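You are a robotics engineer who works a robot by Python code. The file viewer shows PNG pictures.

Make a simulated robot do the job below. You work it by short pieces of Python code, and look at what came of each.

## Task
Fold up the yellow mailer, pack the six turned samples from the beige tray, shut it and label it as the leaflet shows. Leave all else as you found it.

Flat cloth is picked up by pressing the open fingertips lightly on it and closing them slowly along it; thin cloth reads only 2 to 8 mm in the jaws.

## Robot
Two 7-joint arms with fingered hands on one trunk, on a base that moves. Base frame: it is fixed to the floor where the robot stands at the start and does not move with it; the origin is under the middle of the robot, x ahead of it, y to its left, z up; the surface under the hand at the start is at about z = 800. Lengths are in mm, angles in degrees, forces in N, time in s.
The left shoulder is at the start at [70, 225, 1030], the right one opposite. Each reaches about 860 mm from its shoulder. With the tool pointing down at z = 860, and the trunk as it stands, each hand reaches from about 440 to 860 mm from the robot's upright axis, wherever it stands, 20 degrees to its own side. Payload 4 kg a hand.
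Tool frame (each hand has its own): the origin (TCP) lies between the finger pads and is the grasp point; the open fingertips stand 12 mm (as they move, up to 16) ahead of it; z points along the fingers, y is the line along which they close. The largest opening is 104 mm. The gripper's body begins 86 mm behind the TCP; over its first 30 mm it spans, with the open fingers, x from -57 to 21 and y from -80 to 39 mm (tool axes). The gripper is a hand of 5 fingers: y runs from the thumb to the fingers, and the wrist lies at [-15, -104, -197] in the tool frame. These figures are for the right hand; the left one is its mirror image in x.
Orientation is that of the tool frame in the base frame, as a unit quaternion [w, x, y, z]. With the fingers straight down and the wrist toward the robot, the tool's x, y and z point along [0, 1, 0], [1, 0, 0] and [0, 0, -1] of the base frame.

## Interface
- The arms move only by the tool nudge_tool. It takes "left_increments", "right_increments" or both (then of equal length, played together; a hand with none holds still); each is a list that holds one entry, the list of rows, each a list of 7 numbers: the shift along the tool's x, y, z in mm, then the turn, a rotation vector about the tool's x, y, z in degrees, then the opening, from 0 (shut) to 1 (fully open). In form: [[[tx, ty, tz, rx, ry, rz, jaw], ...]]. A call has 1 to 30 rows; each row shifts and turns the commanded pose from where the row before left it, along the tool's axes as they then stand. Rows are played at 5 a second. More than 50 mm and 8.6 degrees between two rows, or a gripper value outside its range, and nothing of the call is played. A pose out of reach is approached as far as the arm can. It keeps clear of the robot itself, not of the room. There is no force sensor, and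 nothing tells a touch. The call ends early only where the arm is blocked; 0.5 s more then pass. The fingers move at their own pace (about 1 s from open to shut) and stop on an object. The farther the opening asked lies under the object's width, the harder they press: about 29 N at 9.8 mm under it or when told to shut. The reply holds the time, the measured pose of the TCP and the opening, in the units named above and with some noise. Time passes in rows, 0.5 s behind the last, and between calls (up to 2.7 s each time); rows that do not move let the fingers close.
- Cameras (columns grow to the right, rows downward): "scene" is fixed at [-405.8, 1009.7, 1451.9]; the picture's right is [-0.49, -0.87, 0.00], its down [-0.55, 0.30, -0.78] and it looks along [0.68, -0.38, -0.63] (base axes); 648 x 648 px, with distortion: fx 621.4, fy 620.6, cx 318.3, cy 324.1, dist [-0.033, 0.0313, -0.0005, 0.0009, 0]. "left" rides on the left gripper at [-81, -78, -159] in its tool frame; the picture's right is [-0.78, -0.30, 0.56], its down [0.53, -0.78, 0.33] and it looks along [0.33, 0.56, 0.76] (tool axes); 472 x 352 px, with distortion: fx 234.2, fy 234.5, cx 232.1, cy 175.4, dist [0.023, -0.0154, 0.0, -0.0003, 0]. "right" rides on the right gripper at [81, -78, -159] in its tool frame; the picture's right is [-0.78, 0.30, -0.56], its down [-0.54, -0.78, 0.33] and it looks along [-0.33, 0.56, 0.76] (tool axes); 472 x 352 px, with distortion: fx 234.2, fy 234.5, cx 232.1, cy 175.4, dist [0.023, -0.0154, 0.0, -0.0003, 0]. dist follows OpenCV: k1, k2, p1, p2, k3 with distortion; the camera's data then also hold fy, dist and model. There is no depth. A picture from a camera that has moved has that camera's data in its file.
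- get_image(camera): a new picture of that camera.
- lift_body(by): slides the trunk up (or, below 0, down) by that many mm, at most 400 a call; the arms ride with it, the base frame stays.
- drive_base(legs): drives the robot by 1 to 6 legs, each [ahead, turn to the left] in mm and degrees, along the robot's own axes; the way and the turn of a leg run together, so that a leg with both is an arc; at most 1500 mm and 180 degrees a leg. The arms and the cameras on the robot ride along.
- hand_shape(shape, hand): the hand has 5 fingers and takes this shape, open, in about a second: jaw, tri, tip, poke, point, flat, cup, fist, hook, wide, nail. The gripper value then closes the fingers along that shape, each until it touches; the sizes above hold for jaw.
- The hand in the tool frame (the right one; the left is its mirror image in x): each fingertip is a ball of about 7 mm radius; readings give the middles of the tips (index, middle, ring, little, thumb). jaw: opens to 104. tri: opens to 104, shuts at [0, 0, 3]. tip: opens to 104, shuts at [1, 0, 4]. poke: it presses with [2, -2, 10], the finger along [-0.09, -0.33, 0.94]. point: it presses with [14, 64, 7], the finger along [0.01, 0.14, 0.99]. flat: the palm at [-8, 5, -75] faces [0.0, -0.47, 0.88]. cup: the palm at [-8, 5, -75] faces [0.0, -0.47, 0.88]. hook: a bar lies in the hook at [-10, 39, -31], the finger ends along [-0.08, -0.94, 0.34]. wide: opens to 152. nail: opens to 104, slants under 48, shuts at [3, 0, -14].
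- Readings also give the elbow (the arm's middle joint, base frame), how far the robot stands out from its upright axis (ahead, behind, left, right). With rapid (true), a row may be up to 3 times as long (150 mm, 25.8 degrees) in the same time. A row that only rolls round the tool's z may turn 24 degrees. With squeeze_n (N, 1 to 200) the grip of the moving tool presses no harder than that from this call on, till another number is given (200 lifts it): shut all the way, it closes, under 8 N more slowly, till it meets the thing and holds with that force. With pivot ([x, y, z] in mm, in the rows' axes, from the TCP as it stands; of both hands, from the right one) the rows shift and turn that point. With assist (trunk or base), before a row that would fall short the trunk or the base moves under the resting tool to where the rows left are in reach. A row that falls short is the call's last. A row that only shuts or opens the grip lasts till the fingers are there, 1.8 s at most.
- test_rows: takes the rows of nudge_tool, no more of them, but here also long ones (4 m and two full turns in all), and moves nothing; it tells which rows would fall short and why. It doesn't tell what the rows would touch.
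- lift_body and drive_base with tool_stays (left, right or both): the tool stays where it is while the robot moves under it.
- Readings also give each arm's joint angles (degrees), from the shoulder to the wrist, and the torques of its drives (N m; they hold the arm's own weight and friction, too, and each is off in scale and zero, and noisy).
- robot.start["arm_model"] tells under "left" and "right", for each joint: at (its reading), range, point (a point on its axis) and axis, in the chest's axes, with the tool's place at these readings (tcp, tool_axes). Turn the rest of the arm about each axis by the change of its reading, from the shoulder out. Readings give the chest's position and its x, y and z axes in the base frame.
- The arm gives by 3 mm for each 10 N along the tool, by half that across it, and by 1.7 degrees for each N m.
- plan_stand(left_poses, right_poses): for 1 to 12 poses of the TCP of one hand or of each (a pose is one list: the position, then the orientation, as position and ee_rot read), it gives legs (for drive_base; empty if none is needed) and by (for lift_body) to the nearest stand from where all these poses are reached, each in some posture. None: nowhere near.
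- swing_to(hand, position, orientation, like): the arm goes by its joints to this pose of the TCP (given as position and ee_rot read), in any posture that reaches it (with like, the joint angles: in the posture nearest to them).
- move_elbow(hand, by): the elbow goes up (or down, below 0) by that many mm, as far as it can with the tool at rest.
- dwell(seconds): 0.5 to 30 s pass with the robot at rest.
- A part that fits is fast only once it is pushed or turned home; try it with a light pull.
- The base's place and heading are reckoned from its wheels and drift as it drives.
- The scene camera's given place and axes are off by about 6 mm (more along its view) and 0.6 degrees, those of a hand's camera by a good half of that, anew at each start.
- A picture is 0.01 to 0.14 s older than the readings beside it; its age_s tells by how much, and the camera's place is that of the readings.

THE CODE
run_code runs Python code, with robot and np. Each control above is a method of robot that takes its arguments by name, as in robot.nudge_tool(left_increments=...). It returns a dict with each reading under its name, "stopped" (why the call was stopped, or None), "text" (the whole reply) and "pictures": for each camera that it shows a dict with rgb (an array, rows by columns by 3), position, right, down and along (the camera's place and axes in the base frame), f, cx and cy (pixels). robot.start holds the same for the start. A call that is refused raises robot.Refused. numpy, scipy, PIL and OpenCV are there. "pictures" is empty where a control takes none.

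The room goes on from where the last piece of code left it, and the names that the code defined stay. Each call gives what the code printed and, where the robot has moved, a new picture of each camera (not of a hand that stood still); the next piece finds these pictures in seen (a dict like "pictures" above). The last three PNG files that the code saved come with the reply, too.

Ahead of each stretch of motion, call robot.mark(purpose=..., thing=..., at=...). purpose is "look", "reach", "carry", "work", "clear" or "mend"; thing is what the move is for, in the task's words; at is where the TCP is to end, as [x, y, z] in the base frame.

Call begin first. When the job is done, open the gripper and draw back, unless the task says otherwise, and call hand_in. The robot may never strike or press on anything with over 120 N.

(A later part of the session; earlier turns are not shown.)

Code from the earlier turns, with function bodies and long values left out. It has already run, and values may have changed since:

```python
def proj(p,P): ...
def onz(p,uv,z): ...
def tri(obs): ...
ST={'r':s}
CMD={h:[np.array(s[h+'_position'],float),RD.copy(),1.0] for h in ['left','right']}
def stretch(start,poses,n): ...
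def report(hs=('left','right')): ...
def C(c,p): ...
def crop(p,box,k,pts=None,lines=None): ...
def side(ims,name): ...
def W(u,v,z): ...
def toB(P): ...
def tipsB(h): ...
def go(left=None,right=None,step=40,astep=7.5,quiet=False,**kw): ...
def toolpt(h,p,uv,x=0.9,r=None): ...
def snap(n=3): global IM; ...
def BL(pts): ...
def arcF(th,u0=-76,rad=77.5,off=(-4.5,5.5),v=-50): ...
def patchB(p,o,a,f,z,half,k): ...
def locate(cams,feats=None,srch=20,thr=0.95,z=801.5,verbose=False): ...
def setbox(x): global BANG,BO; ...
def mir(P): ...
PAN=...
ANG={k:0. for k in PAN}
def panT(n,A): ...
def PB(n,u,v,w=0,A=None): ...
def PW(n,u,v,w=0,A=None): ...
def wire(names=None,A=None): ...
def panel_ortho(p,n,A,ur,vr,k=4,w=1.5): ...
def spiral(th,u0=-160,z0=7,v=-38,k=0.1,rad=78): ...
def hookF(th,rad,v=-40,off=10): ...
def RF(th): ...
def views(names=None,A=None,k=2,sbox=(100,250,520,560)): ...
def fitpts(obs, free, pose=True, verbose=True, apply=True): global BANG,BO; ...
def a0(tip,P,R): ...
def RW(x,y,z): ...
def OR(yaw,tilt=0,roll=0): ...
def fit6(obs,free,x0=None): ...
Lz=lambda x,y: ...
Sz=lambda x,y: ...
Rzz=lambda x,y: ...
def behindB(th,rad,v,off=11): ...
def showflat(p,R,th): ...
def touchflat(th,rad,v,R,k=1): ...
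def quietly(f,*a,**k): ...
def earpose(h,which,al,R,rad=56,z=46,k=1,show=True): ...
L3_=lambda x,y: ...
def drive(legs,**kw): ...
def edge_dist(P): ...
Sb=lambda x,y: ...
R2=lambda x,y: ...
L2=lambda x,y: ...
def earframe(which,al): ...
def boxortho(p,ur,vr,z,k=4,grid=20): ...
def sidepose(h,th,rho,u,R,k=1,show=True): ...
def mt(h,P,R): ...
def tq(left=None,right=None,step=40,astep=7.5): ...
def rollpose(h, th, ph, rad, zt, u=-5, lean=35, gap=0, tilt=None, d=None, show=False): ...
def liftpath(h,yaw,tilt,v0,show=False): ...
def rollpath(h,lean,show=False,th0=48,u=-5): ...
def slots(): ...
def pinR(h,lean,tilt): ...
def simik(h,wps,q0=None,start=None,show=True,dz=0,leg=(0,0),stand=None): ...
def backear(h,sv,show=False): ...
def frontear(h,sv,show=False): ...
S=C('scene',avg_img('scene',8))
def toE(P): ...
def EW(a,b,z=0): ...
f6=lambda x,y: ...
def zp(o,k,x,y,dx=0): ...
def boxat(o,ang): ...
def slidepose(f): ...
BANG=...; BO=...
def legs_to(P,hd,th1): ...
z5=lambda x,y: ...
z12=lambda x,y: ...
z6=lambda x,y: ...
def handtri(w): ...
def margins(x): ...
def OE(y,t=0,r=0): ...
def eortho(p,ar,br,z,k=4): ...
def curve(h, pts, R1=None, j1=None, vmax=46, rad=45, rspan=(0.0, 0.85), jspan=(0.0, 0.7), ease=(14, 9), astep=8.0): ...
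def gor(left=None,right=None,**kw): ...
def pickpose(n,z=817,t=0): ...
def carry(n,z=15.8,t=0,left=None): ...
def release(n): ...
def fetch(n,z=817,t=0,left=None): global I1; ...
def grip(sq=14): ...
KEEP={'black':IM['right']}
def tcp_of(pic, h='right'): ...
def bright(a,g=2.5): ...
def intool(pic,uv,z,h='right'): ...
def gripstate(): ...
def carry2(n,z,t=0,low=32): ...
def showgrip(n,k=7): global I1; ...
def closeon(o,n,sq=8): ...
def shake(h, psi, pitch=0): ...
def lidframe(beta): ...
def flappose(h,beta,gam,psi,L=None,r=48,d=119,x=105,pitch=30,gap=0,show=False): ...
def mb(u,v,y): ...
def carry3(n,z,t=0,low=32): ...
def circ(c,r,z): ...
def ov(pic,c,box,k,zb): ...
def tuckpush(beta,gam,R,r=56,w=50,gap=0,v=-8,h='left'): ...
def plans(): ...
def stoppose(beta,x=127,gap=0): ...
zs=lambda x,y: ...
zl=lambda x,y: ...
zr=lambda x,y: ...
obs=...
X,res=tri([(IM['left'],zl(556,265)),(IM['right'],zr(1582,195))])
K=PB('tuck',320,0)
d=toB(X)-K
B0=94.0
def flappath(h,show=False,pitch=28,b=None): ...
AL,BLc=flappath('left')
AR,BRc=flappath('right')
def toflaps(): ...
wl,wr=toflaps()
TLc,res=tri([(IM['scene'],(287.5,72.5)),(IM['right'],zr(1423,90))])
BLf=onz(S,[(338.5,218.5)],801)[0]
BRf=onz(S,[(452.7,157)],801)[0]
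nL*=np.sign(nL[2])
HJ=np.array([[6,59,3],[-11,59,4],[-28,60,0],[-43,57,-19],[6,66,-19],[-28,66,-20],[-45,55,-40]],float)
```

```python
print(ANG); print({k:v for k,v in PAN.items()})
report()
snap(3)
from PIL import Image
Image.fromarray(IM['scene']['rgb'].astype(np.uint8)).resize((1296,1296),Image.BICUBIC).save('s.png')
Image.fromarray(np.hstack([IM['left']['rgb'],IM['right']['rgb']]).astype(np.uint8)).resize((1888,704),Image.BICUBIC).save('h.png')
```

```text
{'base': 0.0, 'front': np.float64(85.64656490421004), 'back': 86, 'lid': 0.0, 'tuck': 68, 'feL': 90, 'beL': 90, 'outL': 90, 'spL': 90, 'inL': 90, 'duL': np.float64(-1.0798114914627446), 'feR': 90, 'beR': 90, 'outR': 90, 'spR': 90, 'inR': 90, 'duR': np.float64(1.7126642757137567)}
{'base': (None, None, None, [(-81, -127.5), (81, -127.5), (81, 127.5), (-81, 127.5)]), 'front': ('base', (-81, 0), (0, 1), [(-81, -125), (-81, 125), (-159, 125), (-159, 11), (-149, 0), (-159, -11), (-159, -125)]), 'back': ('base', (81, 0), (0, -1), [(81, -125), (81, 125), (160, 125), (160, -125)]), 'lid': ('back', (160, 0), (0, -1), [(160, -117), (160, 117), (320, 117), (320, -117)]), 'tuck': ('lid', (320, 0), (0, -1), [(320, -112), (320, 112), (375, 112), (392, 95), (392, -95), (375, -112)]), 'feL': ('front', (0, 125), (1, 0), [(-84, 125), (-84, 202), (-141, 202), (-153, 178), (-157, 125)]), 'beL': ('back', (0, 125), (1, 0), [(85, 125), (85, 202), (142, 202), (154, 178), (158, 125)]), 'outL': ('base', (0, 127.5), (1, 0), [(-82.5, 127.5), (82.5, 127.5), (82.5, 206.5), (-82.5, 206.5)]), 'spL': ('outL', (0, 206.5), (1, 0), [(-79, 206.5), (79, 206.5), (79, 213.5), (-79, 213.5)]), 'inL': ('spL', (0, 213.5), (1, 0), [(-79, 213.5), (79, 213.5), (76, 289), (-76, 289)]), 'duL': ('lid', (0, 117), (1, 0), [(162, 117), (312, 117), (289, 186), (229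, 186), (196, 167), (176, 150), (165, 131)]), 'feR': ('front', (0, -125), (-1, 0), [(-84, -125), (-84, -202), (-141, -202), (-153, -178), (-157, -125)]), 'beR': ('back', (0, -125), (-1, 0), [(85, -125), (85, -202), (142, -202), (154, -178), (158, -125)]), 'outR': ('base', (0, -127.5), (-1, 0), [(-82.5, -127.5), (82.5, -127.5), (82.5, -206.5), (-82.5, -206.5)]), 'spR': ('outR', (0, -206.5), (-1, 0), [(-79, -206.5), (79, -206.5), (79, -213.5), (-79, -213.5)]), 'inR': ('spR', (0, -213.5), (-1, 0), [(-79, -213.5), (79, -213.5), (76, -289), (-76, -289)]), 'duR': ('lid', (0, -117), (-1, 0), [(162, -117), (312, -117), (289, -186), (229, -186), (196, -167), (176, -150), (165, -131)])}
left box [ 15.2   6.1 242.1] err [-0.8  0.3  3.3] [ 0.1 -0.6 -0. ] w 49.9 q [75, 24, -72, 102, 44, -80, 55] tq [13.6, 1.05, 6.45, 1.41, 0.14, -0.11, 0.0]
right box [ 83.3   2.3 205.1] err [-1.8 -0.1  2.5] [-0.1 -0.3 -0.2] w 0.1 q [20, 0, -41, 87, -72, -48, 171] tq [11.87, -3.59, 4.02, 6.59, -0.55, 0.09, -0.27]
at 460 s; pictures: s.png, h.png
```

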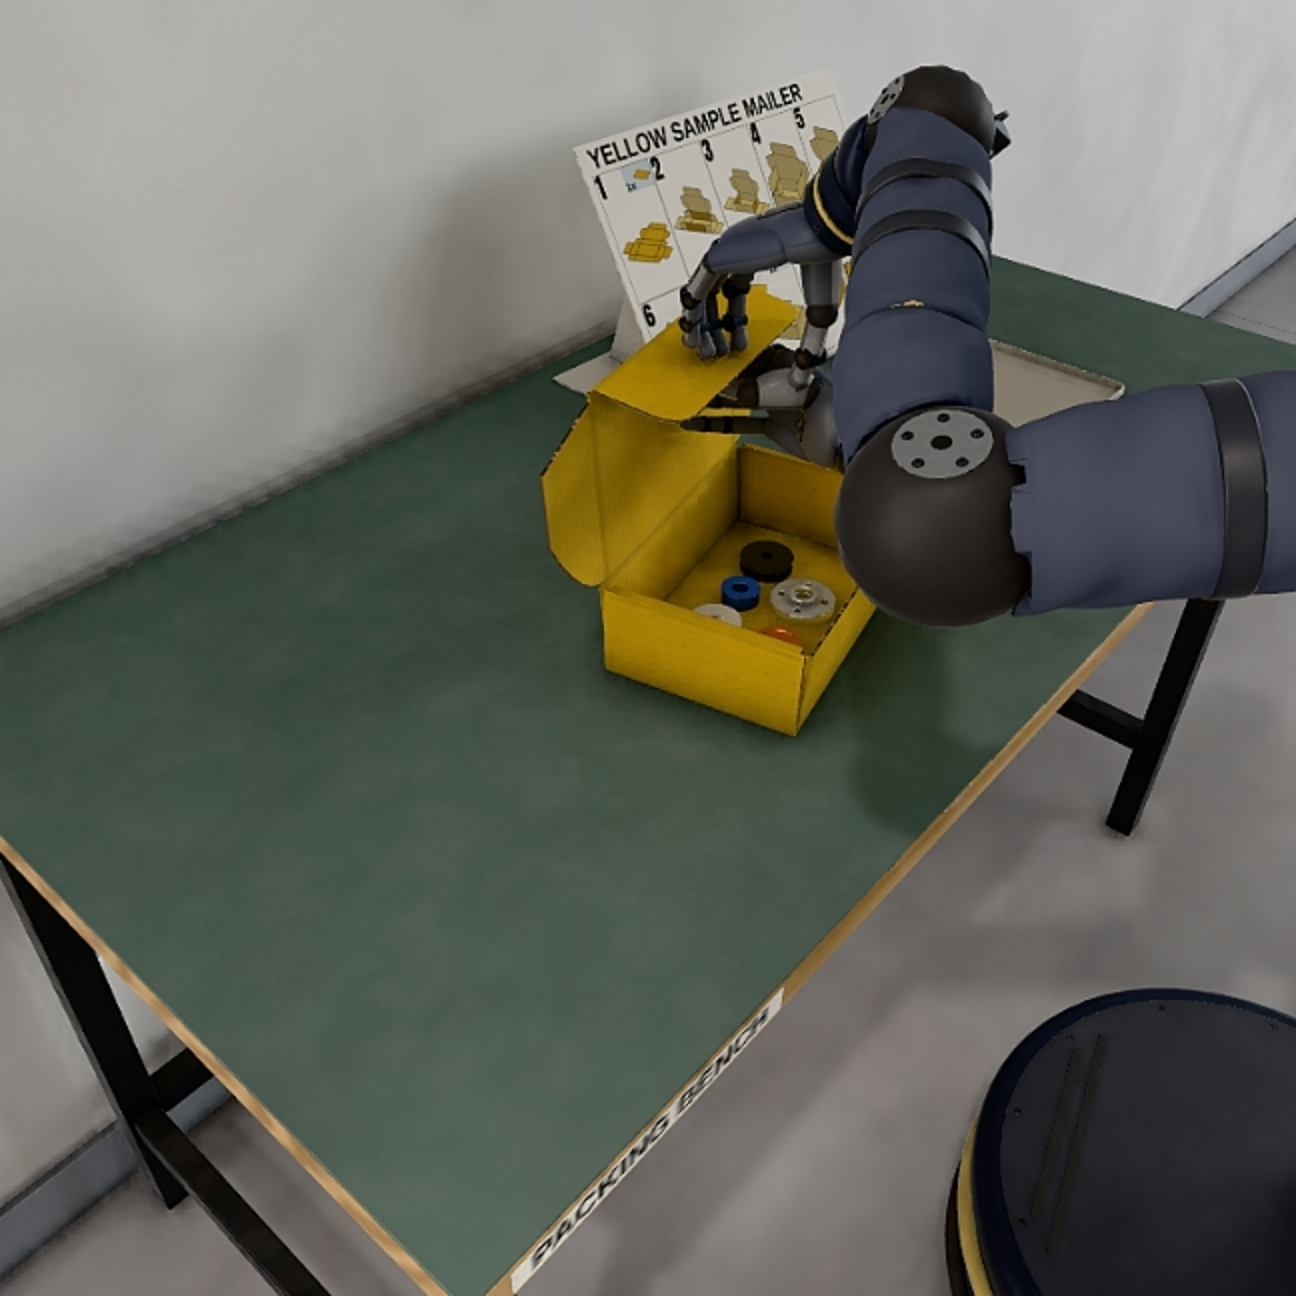

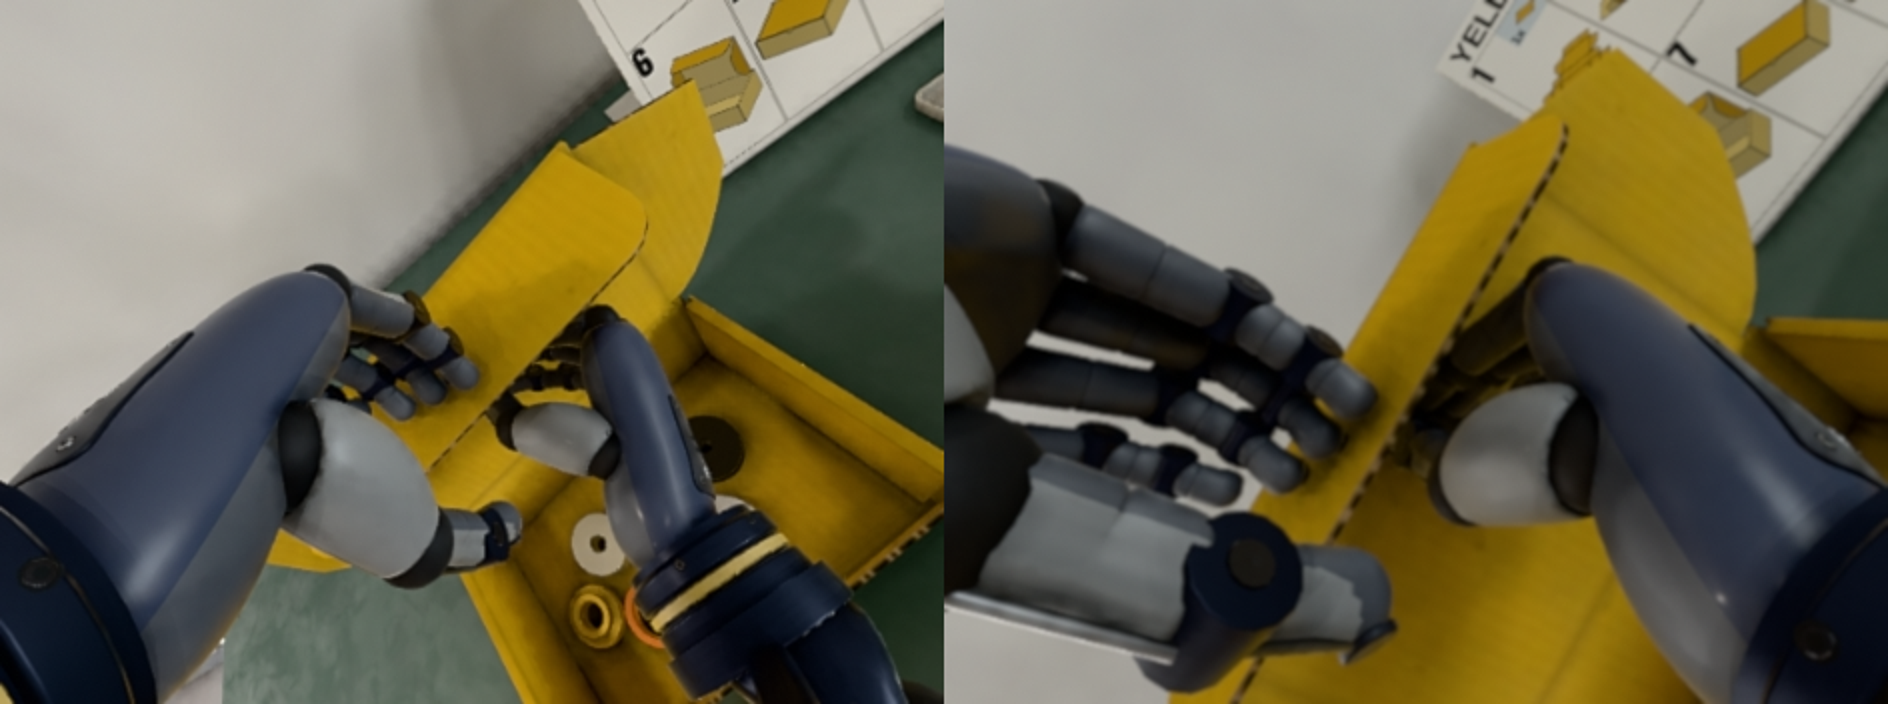

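```python
wl,wr=toflaps()
print(tq(left=wl,right=wr,step=49.5,astep=8.5))
for a,b in zip(wl,wr): print(toB(a[0]).round(),round(a[2],2),toB(b[0]).round(),round(b[2],2))
robot.mark(purpose='reach',thing='dust flaps of the mailer lid',at=AR[0][0].round(1).tolist())
gor(left=wl,right=wr)
snap(3)
side([crop(IM['scene'],(230,60,560,400),2.4,lines=wire(['lid','duL','duR','tuck','front']))],'s.png')
side([crop(IM[c],(0,0,472,352),2,lines=wire(['lid','duL','duR','tuck'])) for c in ['left','right']],'h.png')
```

```text
(15, ['every row is in reach'])
[ 17.   6. 250.] 0.48 [ 80.   1. 202.] 0.0
[ 20.   7. 269.] 0.48 [ 73.  -1. 202.] 0.0
[ 24.  22. 296.] 0.48 [ 61.  -5. 201.] 0.0
[ 26.  57. 305.] 0.48 [ 47. -17. 200.] 0.0
[ 27.  93. 305.] 0.51 [ 36. -43. 198.] 0.0
[ 28. 130. 305.] 0.58 [ 31. -80. 196.] 0.01
[ 29. 167. 305.] 0.64 [  29. -117.  194.] 0.04
[ 35. 202. 300.] 0.71 [  27. -155.  192.] 0.21
[ 54. 226. 280.] 0.77 [  36. -190.  191.] 0.37
[ 78. 237. 255.] 0.83 [  60. -217.  190.] 0.54
[103. 248. 230.] 0.87 [  91. -237.  190.] 0.7
[127. 257. 204.] 0.87 [ 121. -250.  188.] 0.82
[144. 251. 184.] 0.87 [ 142. -250.  183.] 0.87
[150. 239. 176.] 0.87 [ 150. -239.  176.] 0.87
[153. 230. 172.] 0.87 [ 153. -230.  172.] 0.87
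left box [153.  232.6 172.6] err [0.1 2.2 1. ] [ 0.1 -0.1 -0.1] w 90.6 q [39, 37, -41, 87, 16, -42, 111] tq [15.23, 5.41, 7.23, 5.55, -0.39, 1.05, -0.07]
right box [ 153.2 -233.   173.1] err [ 0.3 -2.6  1.5] [ 0.2 -0.1 -0.1] w 89.1 q [36, 38, -39, 92, 9, -47, 118] tq [13.25, 5.47, 8.08, 5.01, -0.49, 0.66, -0.23]
at 463 s; pictures: scene, right, left, s.png, h.png
```

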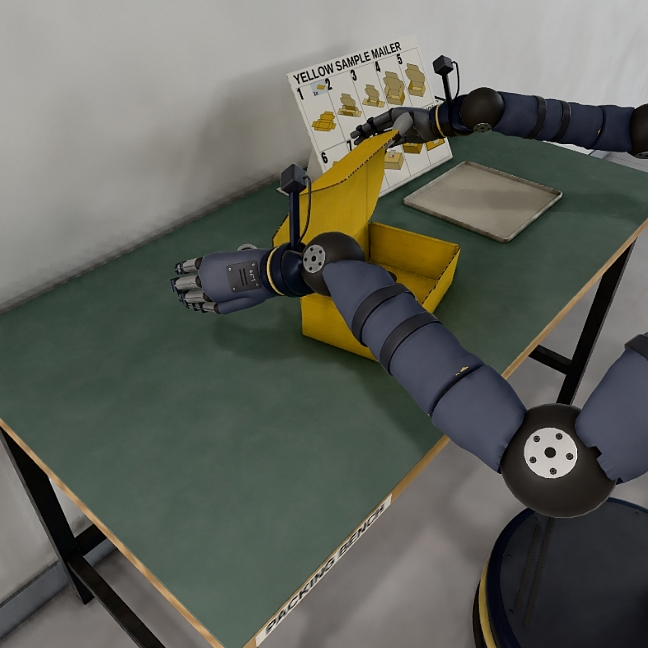

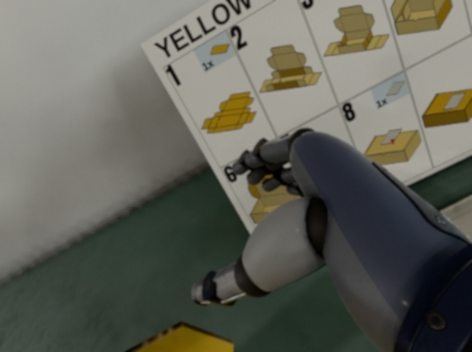

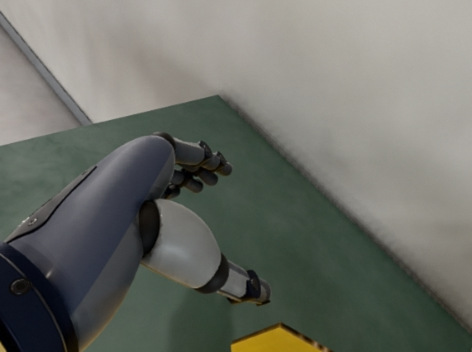

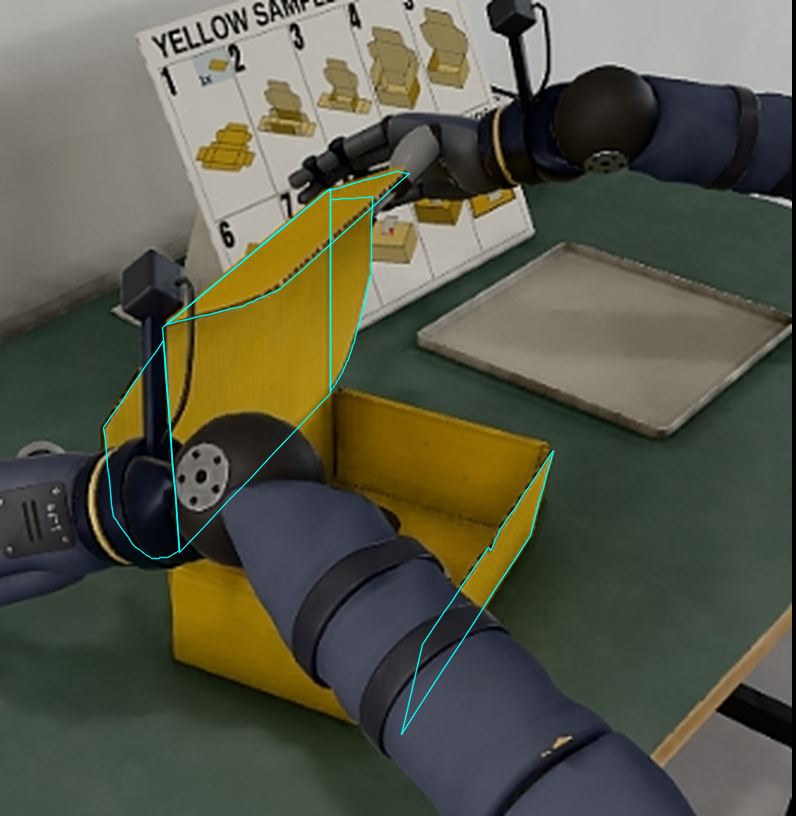

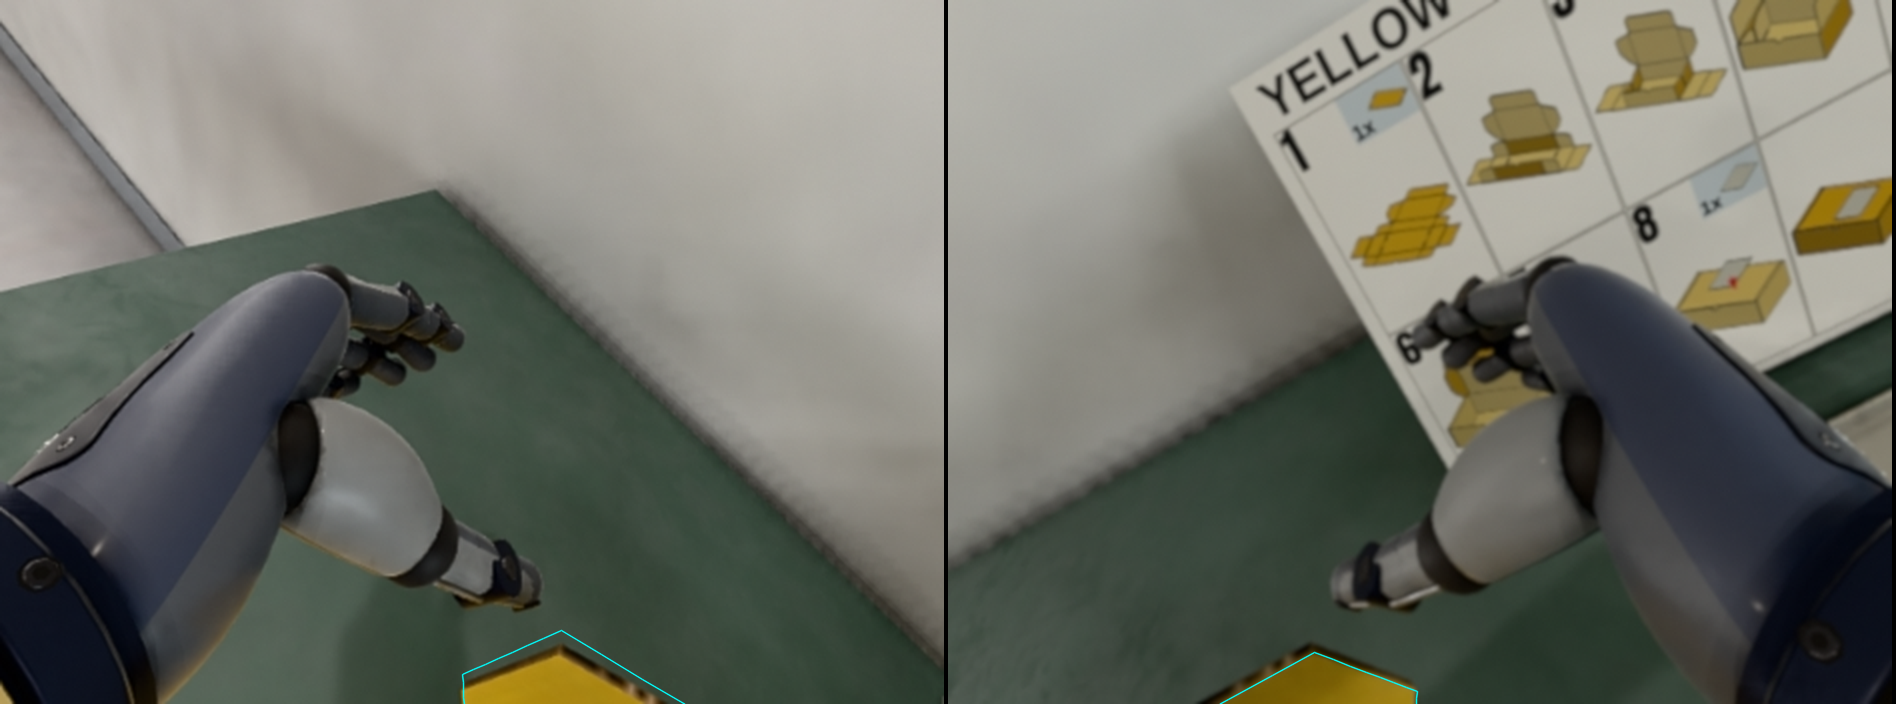

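```python
a=crop(IM['left'],(200,280,360,352),6); b=crop(IM['right'],(110,280,270,352),6)
side([a,b],'h.png')
side([crop(IM['scene'],(260,110,480,370),4,lines=wire(['lid','duL','duR','tuck','front','outL','outR']))],'s.png')
for h,n,sv in (('left','duL',1),('right','duR',-1)):
    print(h,proj(IM[h],[PW(n,229,186*sv),PW(n,289,186*sv)]).round(1))
print(tipsB('left').round(1),tipsB('right').round(1))
for h in ('left','right'):
    flappath(h,show=True)
```

```text
left [[230.9 336.7]
 [280.4 315. ]]
right [[234.2 345.2]
 [182.7 325.8]]
[[192.6 266.8 172.9]
 [184.7 272.3 158.3]
 [176.6 280.1 147.6]
 [159.6 293.  143.2]
 [119.4 192.2 173.2]] [[ 192.7 -266.6  174.4]
 [ 185.6 -272.9  158.3]
 [ 177.3 -279.8  146.8]
 [ 160.2 -293.9  142.9]
 [ 119.2 -191.3  174.2]]
b94.0 g0 psi42 T [119.0, 189.0, 173.0] I [192.0, 265.0, 173.0] I behind lid 99 r 72 off 26
b93.0 g15 psi33 T [94.0, 181.0, 175.0] I [155.0, 267.0, 176.0] I behind lid 63 r 61 off 19
b92.0 g30 psi25 T [78.0, 176.0, 175.0] I [126.0, 270.0, 179.0] I behind lid 36 r 57 off 19
b91.0 g50 psi20 T [59.0, 162.0, 176.0] I [98.0, 260.0, 181.0] I behind lid 10 r 51 off 16
b91.0 g70 psi22 T [47.0, 141.0, 179.0] I [90.0, 237.0, 183.0] I behind lid 1 r 47 off 8
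b91.0 g85 psi38 T [41.0, 129.0, 181.0] I [108.0, 209.0, 185.0] I behind lid 20 r 48 off 7
b92.0 g95 psi65 T [42.0, 120.0, 181.0] I [134.0, 160.0, 183.0] I behind lid 44 r 48 off 7
b92.0 g100 psi90 T [41.0, 116.0, 181.0] I [130.0, 113.0, 183.0] I behind lid 39 r 48 off 7
b92.0 g101 psi113 T [42.0, 115.0, 181.0] I [99.0, 88.0, 184.0] I behind lid 9 r 47 off 8
b80 g101 psi113 T [22.0, 115.0, 172.0] I [75.0, 89.0, 187.0] I behind lid 7 r 47 off 7
b65 g101 psi113 T [-1.0, 115.0, 155.0] I [47.0, 89.0, 183.0] I behind lid 7 r 47 off 7
b50 g101 psi113 T [-19.0, 115.0, 132.0] I [19.0, 89.0, 171.0] I behind lid 7 r 47 off 7
b40 g101 psi113 T [-28.0, 115.0, 114.0] I [3.0, 89.0, 159.0] I behind lid 7 r 47 off 7
b33 g101 psi113 T [-33.0, 115.0, 101.0] I [-8.0, 89.0, 150.0] I behind lid 7 r 47 off 8
b94.0 g0 psi42 T [119.0, -189.0, 173.0] I [192.0, -265.0, 173.0] I behind lid 99 r 72 off 26
b93.0 g15 psi33 T [94.0, -181.0, 175.0] I [155.0, -267.0, 176.0] I behind lid 63 r 61 off 19
b92.0 g30 psi25 T [78.0, -176.0, 175.0] I [126.0, -270.0, 179.0] I behind lid 36 r 57 off 19
b91.0 g50 psi20 T [59.0, -162.0, 176.0] I [98.0, -260.0, 181.0] I behind lid 10 r 51 off 16
b91.0 g70 psi22 T [47.0, -141.0, 179.0] I [90.0, -237.0, 183.0] I behind lid 1 r 47 off 8
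b91.0 g85 psi38 T [41.0, -129.0, 181.0] I [108.0, -209.0, 185.0] I behind lid 20 r 48 off 7
b92.0 g95 psi65 T [42.0, -120.0, 181.0] I [134.0, -160.0, 183.0] I behind lid 44 r 48 off 7
b92.0 g100 psi90 T [41.0, -116.0, 181.0] I [130.0, -113.0, 183.0] I behind lid 39 r 48 off 7
b92.0 g101 psi113 T [42.0, -115.0, 181.0] I [99.0, -88.0, 184.0] I behind lid 9 r 47 off 8
b80 g101 psi113 T [22.0, -115.0, 172.0] I [75.0, -89.0, 187.0] I behind lid 7 r 47 off 7
b65 g101 psi113 T [-1.0, -115.0, 155.0] I [47.0, -89.0, 183.0] I behind lid 7 r 47 off 7
b50 g101 psi113 T [-19.0, -115.0, 132.0] I [19.0, -89.0, 171.0] I behind lid 7 r 47 off 7
b40 g101 psi113 T [-28.0, -115.0, 114.0] I [3.0, -89.0, 159.0] I behind lid 7 r 47 off 7
b33 g101 psi113 T [-33.0, -115.0, 101.0] I [-8.0, -89.0, 150.0] I behind lid 7 r 47 off 8
at 463 s; pictures: h.png, s.png
```

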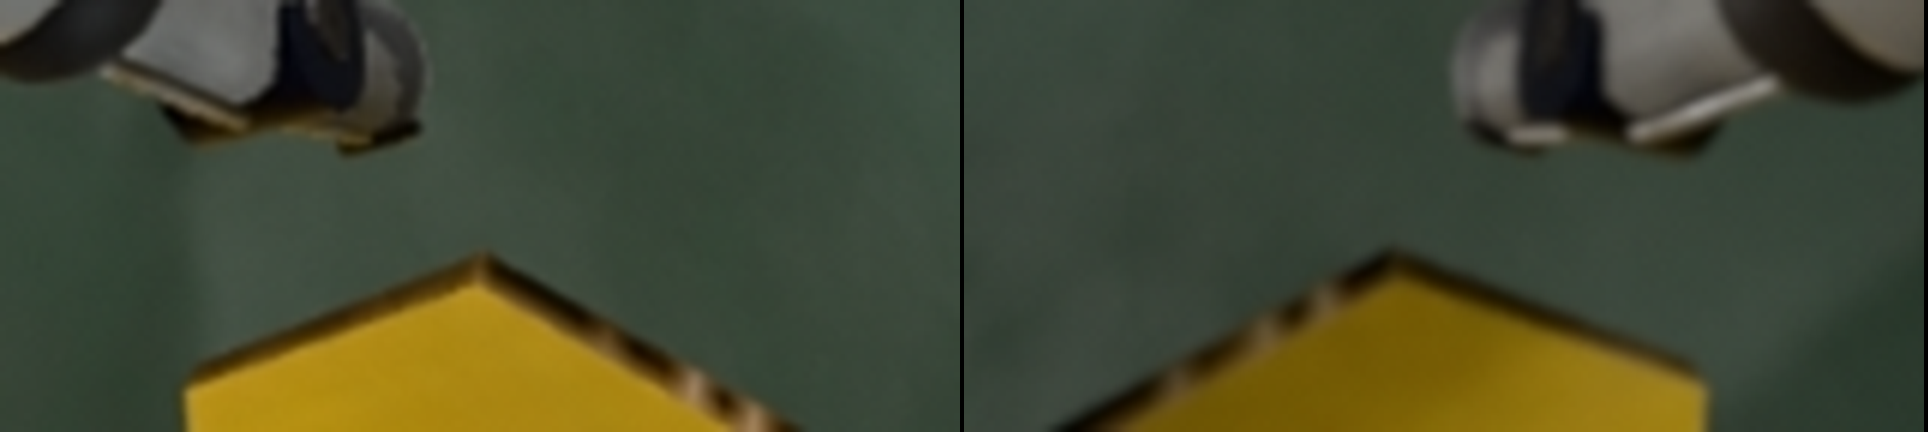

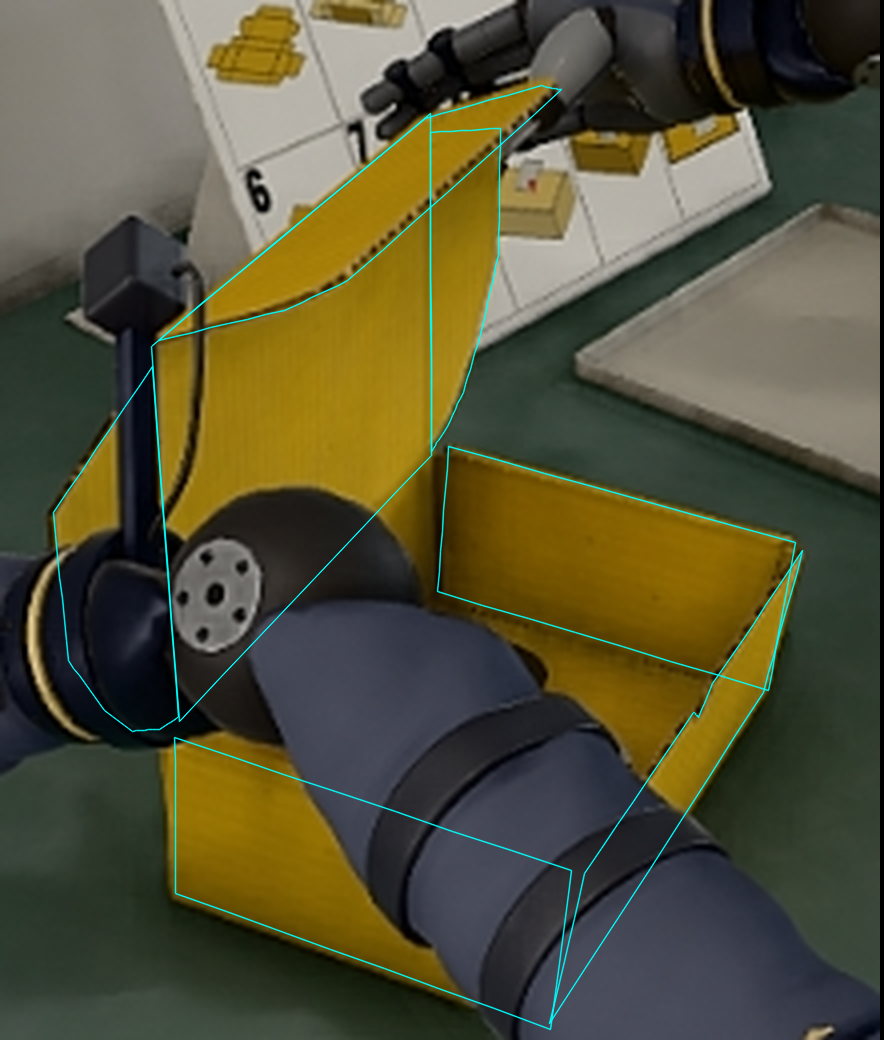

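```python
obs=[('left','duL',289,186,0,zp((200,280),6,484,270)),('left','duL',229,186,0,zp((200,280),6,187,378)),
     ('right','duR',289,-186,0,zp((110,280),6,1395,262,964)),('right','duR',229,-186,0,zp((110,280),6,1703,376,964))]
fitpts(obs,[],apply=False)
setbox([0,-2.5,0])
AL,BLc=flappath('left'); AR,BRc=flappath('right')
print(tq(left=AL[1:4],right=AR[1:4],step=12,astep=5))
robot.mark(purpose='work',thing='dust flaps of the mailer lid (fold them in)',at=AR[3][0].round(1).tolist())
go(left=AL[1:4],right=AR[1:4],step=12,astep=5)
snap(3)
A={'duL':50,'duR':50,'lid':3}
side([crop(IM['scene'],(230,60,560,400),2.4,lines=wire(['lid','duL','duR','tuck','front'],A))],'s.png')
side([crop(IM[c],(0,0,472,352),2,lines=wire(['lid','duL','duR','tuck'],A)) for c in ['left','right']],'h.png')
```

```text
shift [-1.2 -1.9] turn 0.77 {} res [-1.2, -1.8, -1.7, 0.4, 1.4, -0.9, 1.3, 0.2]
box now [265.1 512.8] 32.54
(8, ['every row is in reach'])
left box [ 74.  215.7 177.8] err [-1.2  2.9  0.6] [ 0.1 -0.2  0. ] w 89.2 q [26, 29, -37, 107, -17, -72, 133] tq [12.34, 2.11, 4.51, 7.1, -0.63, 1.29, -0.05]
right box [  73.9 -215.8  178.5] err [-1.3 -2.9  1.3] [ 0.  -0.2 -0.1] w 90.4 q [25, 30, -38, 110, -20, -79, 136] tq [10.64, 2.28, 5.47, 6.06, -0.45, 0.67, -0.3]
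at 465 s; pictures: scene, right, left, s.png, h.png
```

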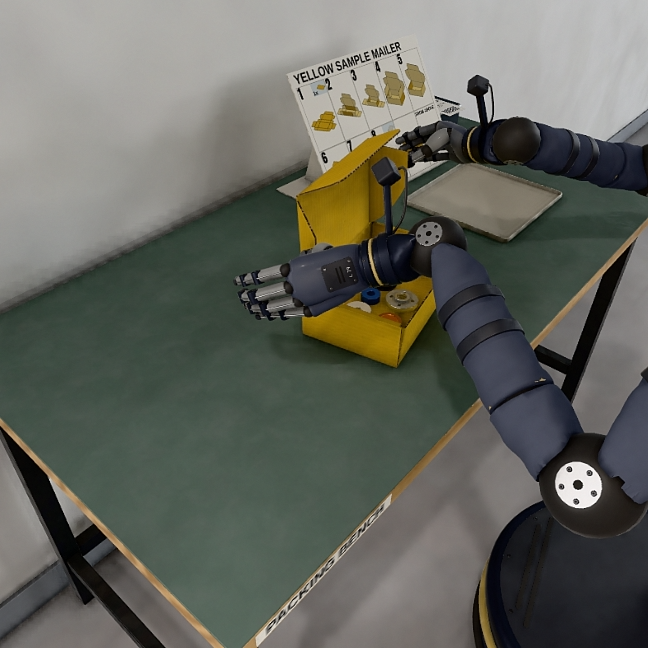

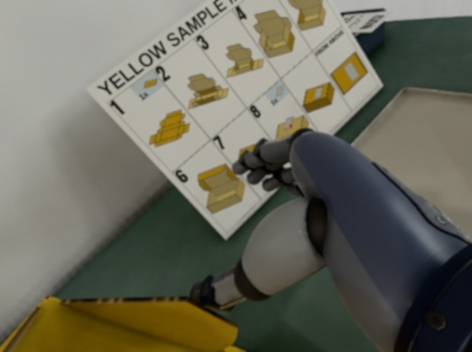

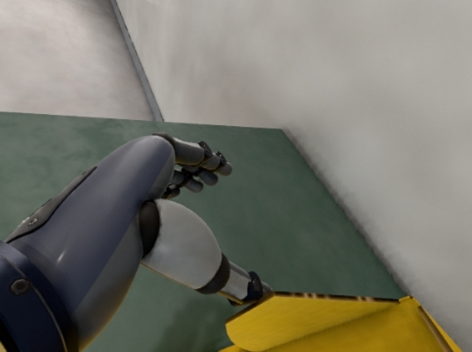

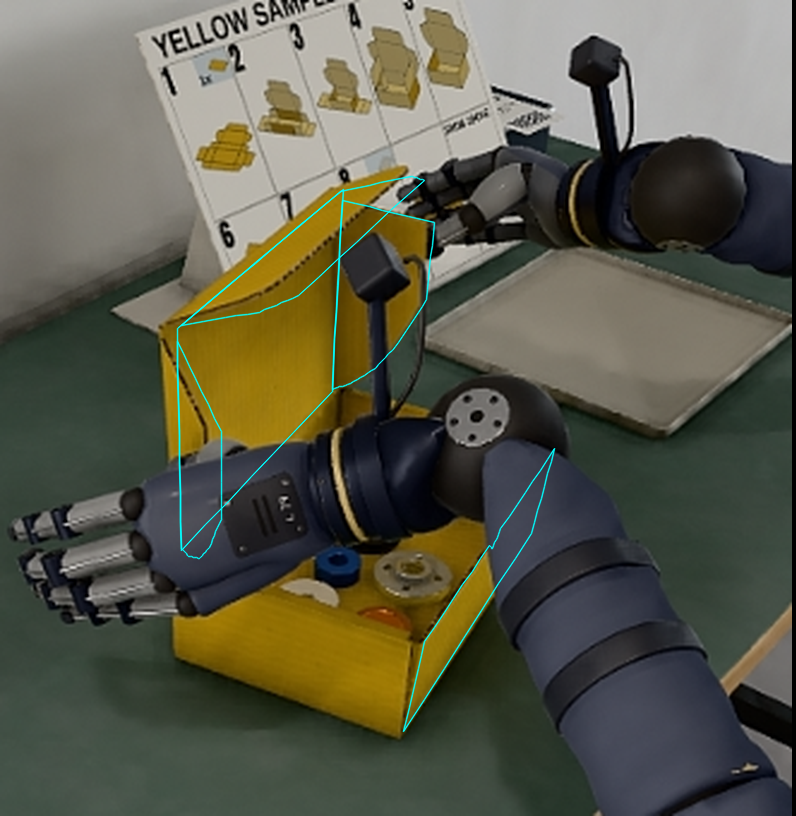

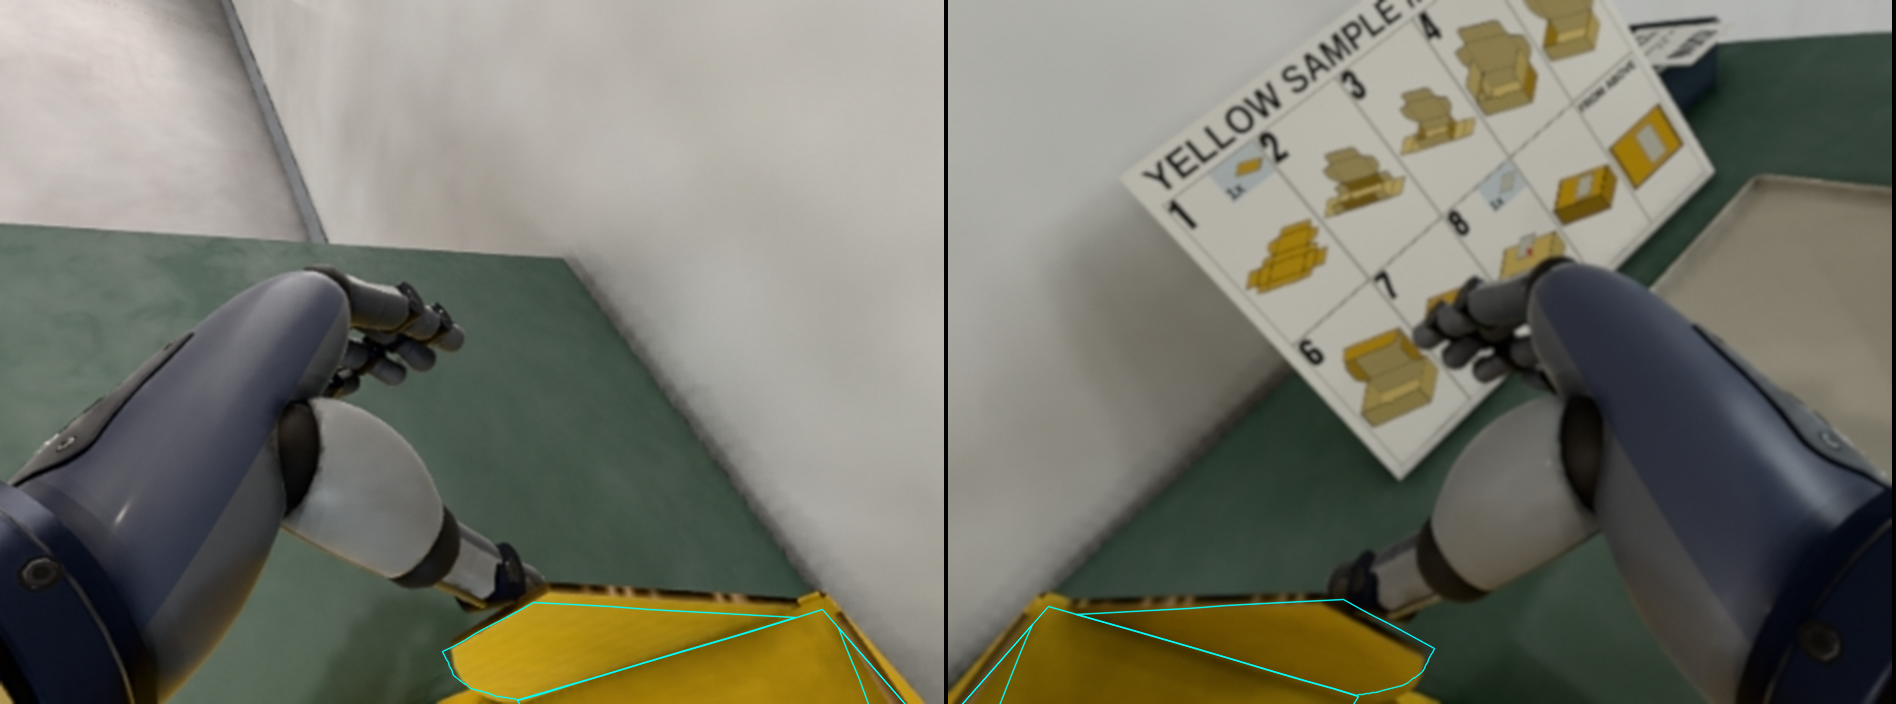

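```python
ANG.update(duL=48,duR=50)
obs=[('left','duL',289,186,0,np.array([545,587])/2),('left','duL',229,186,0,np.array([451,643])/2),('left','lid',320,117,0,np.array([818,597])/2),
     ('right','duR',289,-186,0,np.array([1342-948,598])/2),('right','duR',229,-186,0,np.array([1424-948,652])/2),('right','lid',320,-117,0,np.array([1045-948,597])/2),
     ('scene','lid',320,117,0,zp((230,60),2.4,161,326)),('scene','base',-81,127.5,0,zp((230,60),2.4,399,737)),('scene','base',81,127.5,0,zp((230,60),2.4,174,657))]
x=fitpts(obs,['lid','duL','duR'],apply=False)
KEEP['leaf1']=IM['right']
for h in ('left','right'):
    A_,B_=flappath(h,b=95.5)
    simik(h,A_[4:]+B_)
```

```text
shift [0.8 1. ] turn -0.48 {'lid': 1.7, 'duL': 50.3, 'duR': 51.0} res [0.1, 0.3, -0.4, -0.4, 3.5, -0.6, -5.1, 0.3, 2.2, -0.7, -0.2, 0.5, 3.0, 0.2, -0.6, -1.1, 1.6, -1.4]
tcp [68.0, 191.0, 180.0] e 0.0 q [22, 20, -29, 108, -20, -72, 121] elb [-377.0, 318.0, 150.0] wr [-136.0, 162.0, 268.0] sw 407
tcp [75.0, 172.0, 182.0] e 0.0 q [19, 20, -22, 108, -3, -58, 103] elb [-388.0, 320.0, 147.0] wr [-129.0, 201.0, 270.0] sw 410
tcp [89.0, 144.0, 181.0] e 0.0 q [30, 32, -29, 95, 42, -41, 75] elb [-355.0, 382.0, 198.0] wr [-77.0, 264.0, 271.0] sw 461
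tcp [89.0, 118.0, 181.0] e 0.0 q [42, 32, -35, 76, 89, -46, 27] elb [-309.0, 381.0, 233.0] wr [-11.0, 300.0, 267.0] sw 530
tcp [75.0, 105.0, 182.0] e 0.0 q [52, 22, -31, 51, 101, -72, -1] elb [-255.0, 330.0, 256.0] wr [55.0, 313.0, 263.0] sw 595
tcp [51.0, 105.0, 178.0] e 0.0 q [41, 24, -24, 66, 99, -67, -8] elb [-295.0, 343.0, 218.0] wr [12.0, 313.0, 252.0] sw 558
tcp [25.0, 105.0, 168.0] e 0.0 q [31, 24, -17, 77, 98, -62, -21] elb [-337.0, 342.0, 184.0] wr [-31.0, 313.0, 230.0] sw 527
tcp [2.0, 105.0, 152.0] e 0.0 q [22, 21, -9, 82, 99, -61, -39] elb [-375.0, 325.0, 154.0] wr [-68.0, 313.0, 196.0] sw 509
tcp [-10.0, 105.0, 137.0] e 0.0 q [17, 18, -5, 83, 102, -62, -54] elb [-397.0, 309.0, 139.0] wr [-87.0, 313.0, 169.0] sw 506
tcp [-18.0, 105.0, 126.0] e 0.0 q [15, 15, -2, 82, 104, -64, -64] elb [-408.0, 295.0, 131.0] wr [-99.0, 313.0, 148.0] sw 508
tcp [68.0, -191.0, 180.0] e 0.0 q [20, 20, -29, 111, -24, -77, 124] elb [-359.0, -339.0, 145.0] wr [-136.0, -162.0, 268.0] sw 395
tcp [75.0, -172.0, 182.0] e 0.0 q [16, 18, -20, 111, -9, -62, 105] elb [-375.0, -336.0, 137.0] wr [-129.0, -201.0, 270.0] sw 395
tcp [89.0, -144.0, 181.0] e 0.0 q [25, 31, -23, 100, 33, -45, 80] elb [-342.0, -399.0, 181.0] wr [-77.0, -264.0, 271.0] sw 440
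tcp [89.0, -118.0, 181.0] e 0.0 q [38, 35, -34, 83, 83, -42, 36] elb [-296.0, -417.0, 227.0] wr [-11.0, -299.0, 267.0] sw 506
tcp [75.0, -105.0, 182.0] e 0.0 q [46, 26, -30, 61, 100, -67, 5] elb [-250.0, -369.0, 240.0] wr [55.0, -313.0, 263.0] sw 571
tcp [51.0, -105.0, 178.0] e 0.0 q [36, 27, -23, 74, 97, -61, -3] elb [-288.0, -380.0, 207.0] wr [12.0, -313.0, 252.0] sw 534
tcp [25.0, -105.0, 168.0] e 0.0 q [26, 26, -16, 84, 96, -57, -17] elb [-330.0, -377.0, 175.0] wr [-31.0, -313.0, 230.0] sw 503
tcp [2.0, -105.0, 152.0] e 0.0 q [17, 22, -9, 89, 97, -56, -36] elb [-371.0, -359.0, 147.0] wr [-68.0, -313.0, 196.0] sw 486
tcp [-10.0, -105.0, 137.0] e 0.0 q [12, 18, -4, 89, 100, -57, -51] elb [-395.0, -341.0, 132.0] wr [-87.0, -313.0, 169.0] sw 483
tcp [-18.0, -105.0, 126.0] e 0.0 q [10, 15, -1, 89, 102, -59, -63] elb [-408.0, -326.0, 124.0] wr [-99.0, -313.0, 148.0] sw 486
at 465 s; pictures: none, as the robot has not moved
```

```python
AL,BLc=flappath('left',b=95); AR,BRc=flappath('right',b=95)
print(tq(left=AL[4:],right=AR[4:],step=14,astep=7.5))
robot.mark(purpose='work',thing='dust flaps of the mailer lid (fold them in)',at=AR[-1][0].round(1).tolist())
go(left=AL[4:],right=AR[4:],step=14,astep=7.5)
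snap(3)
ANG.update(duL=100,duR=100,lid=1)
side([crop(IM['scene'],(230,60,560,400),2.4,lines=wire(['lid','duL','duR','tuck','front']))],'s.png')
side([crop(IM[c],(0,0,472,352),2,lines=wire(['lid','duL','duR','tuck'])) for c in ['left','right']],'h.png')
print(tipsB('left').round(1),tipsB('right').round(1))
```

```text
(17, ['every row is in reach'])
left box [ 73.4 105.3 182.4] err [-1.2  0.4  0.7] [-0.1  0.  -0.1] w 56.4 q [58, 29, -53, 52, 122, -63, -5] tq [17.34, 2.25, 6.33, 5.09, 1.04, 0.29, 0.04]
right box [  75.1 -105.1  182.6] err [ 0.5 -0.2  0.9] [-0.2  0.2 -0.1] w 47.4 q [56, 35, -55, 62, 123, -55, 0] tq [17.12, 3.5, 8.14, 4.18, 1.02, 0.5, -0.17]
[[101.2  86.9 184.1]
 [102.2  94.3 169.4]
 [106.1 105.  156.7]
 [115.4 119.8 149. ]
 [ 34.4 119.1 183.2]] [[  99.9  -88.   185. ]
 [ 102.1  -96.2  170.4]
 [ 104.5 -106.1  156.9]
 [ 111.5 -120.9  149.7]
 [  45.5 -115.3  182.1]]
at 470 s; pictures: scene, right, left, s.png, h.png
```

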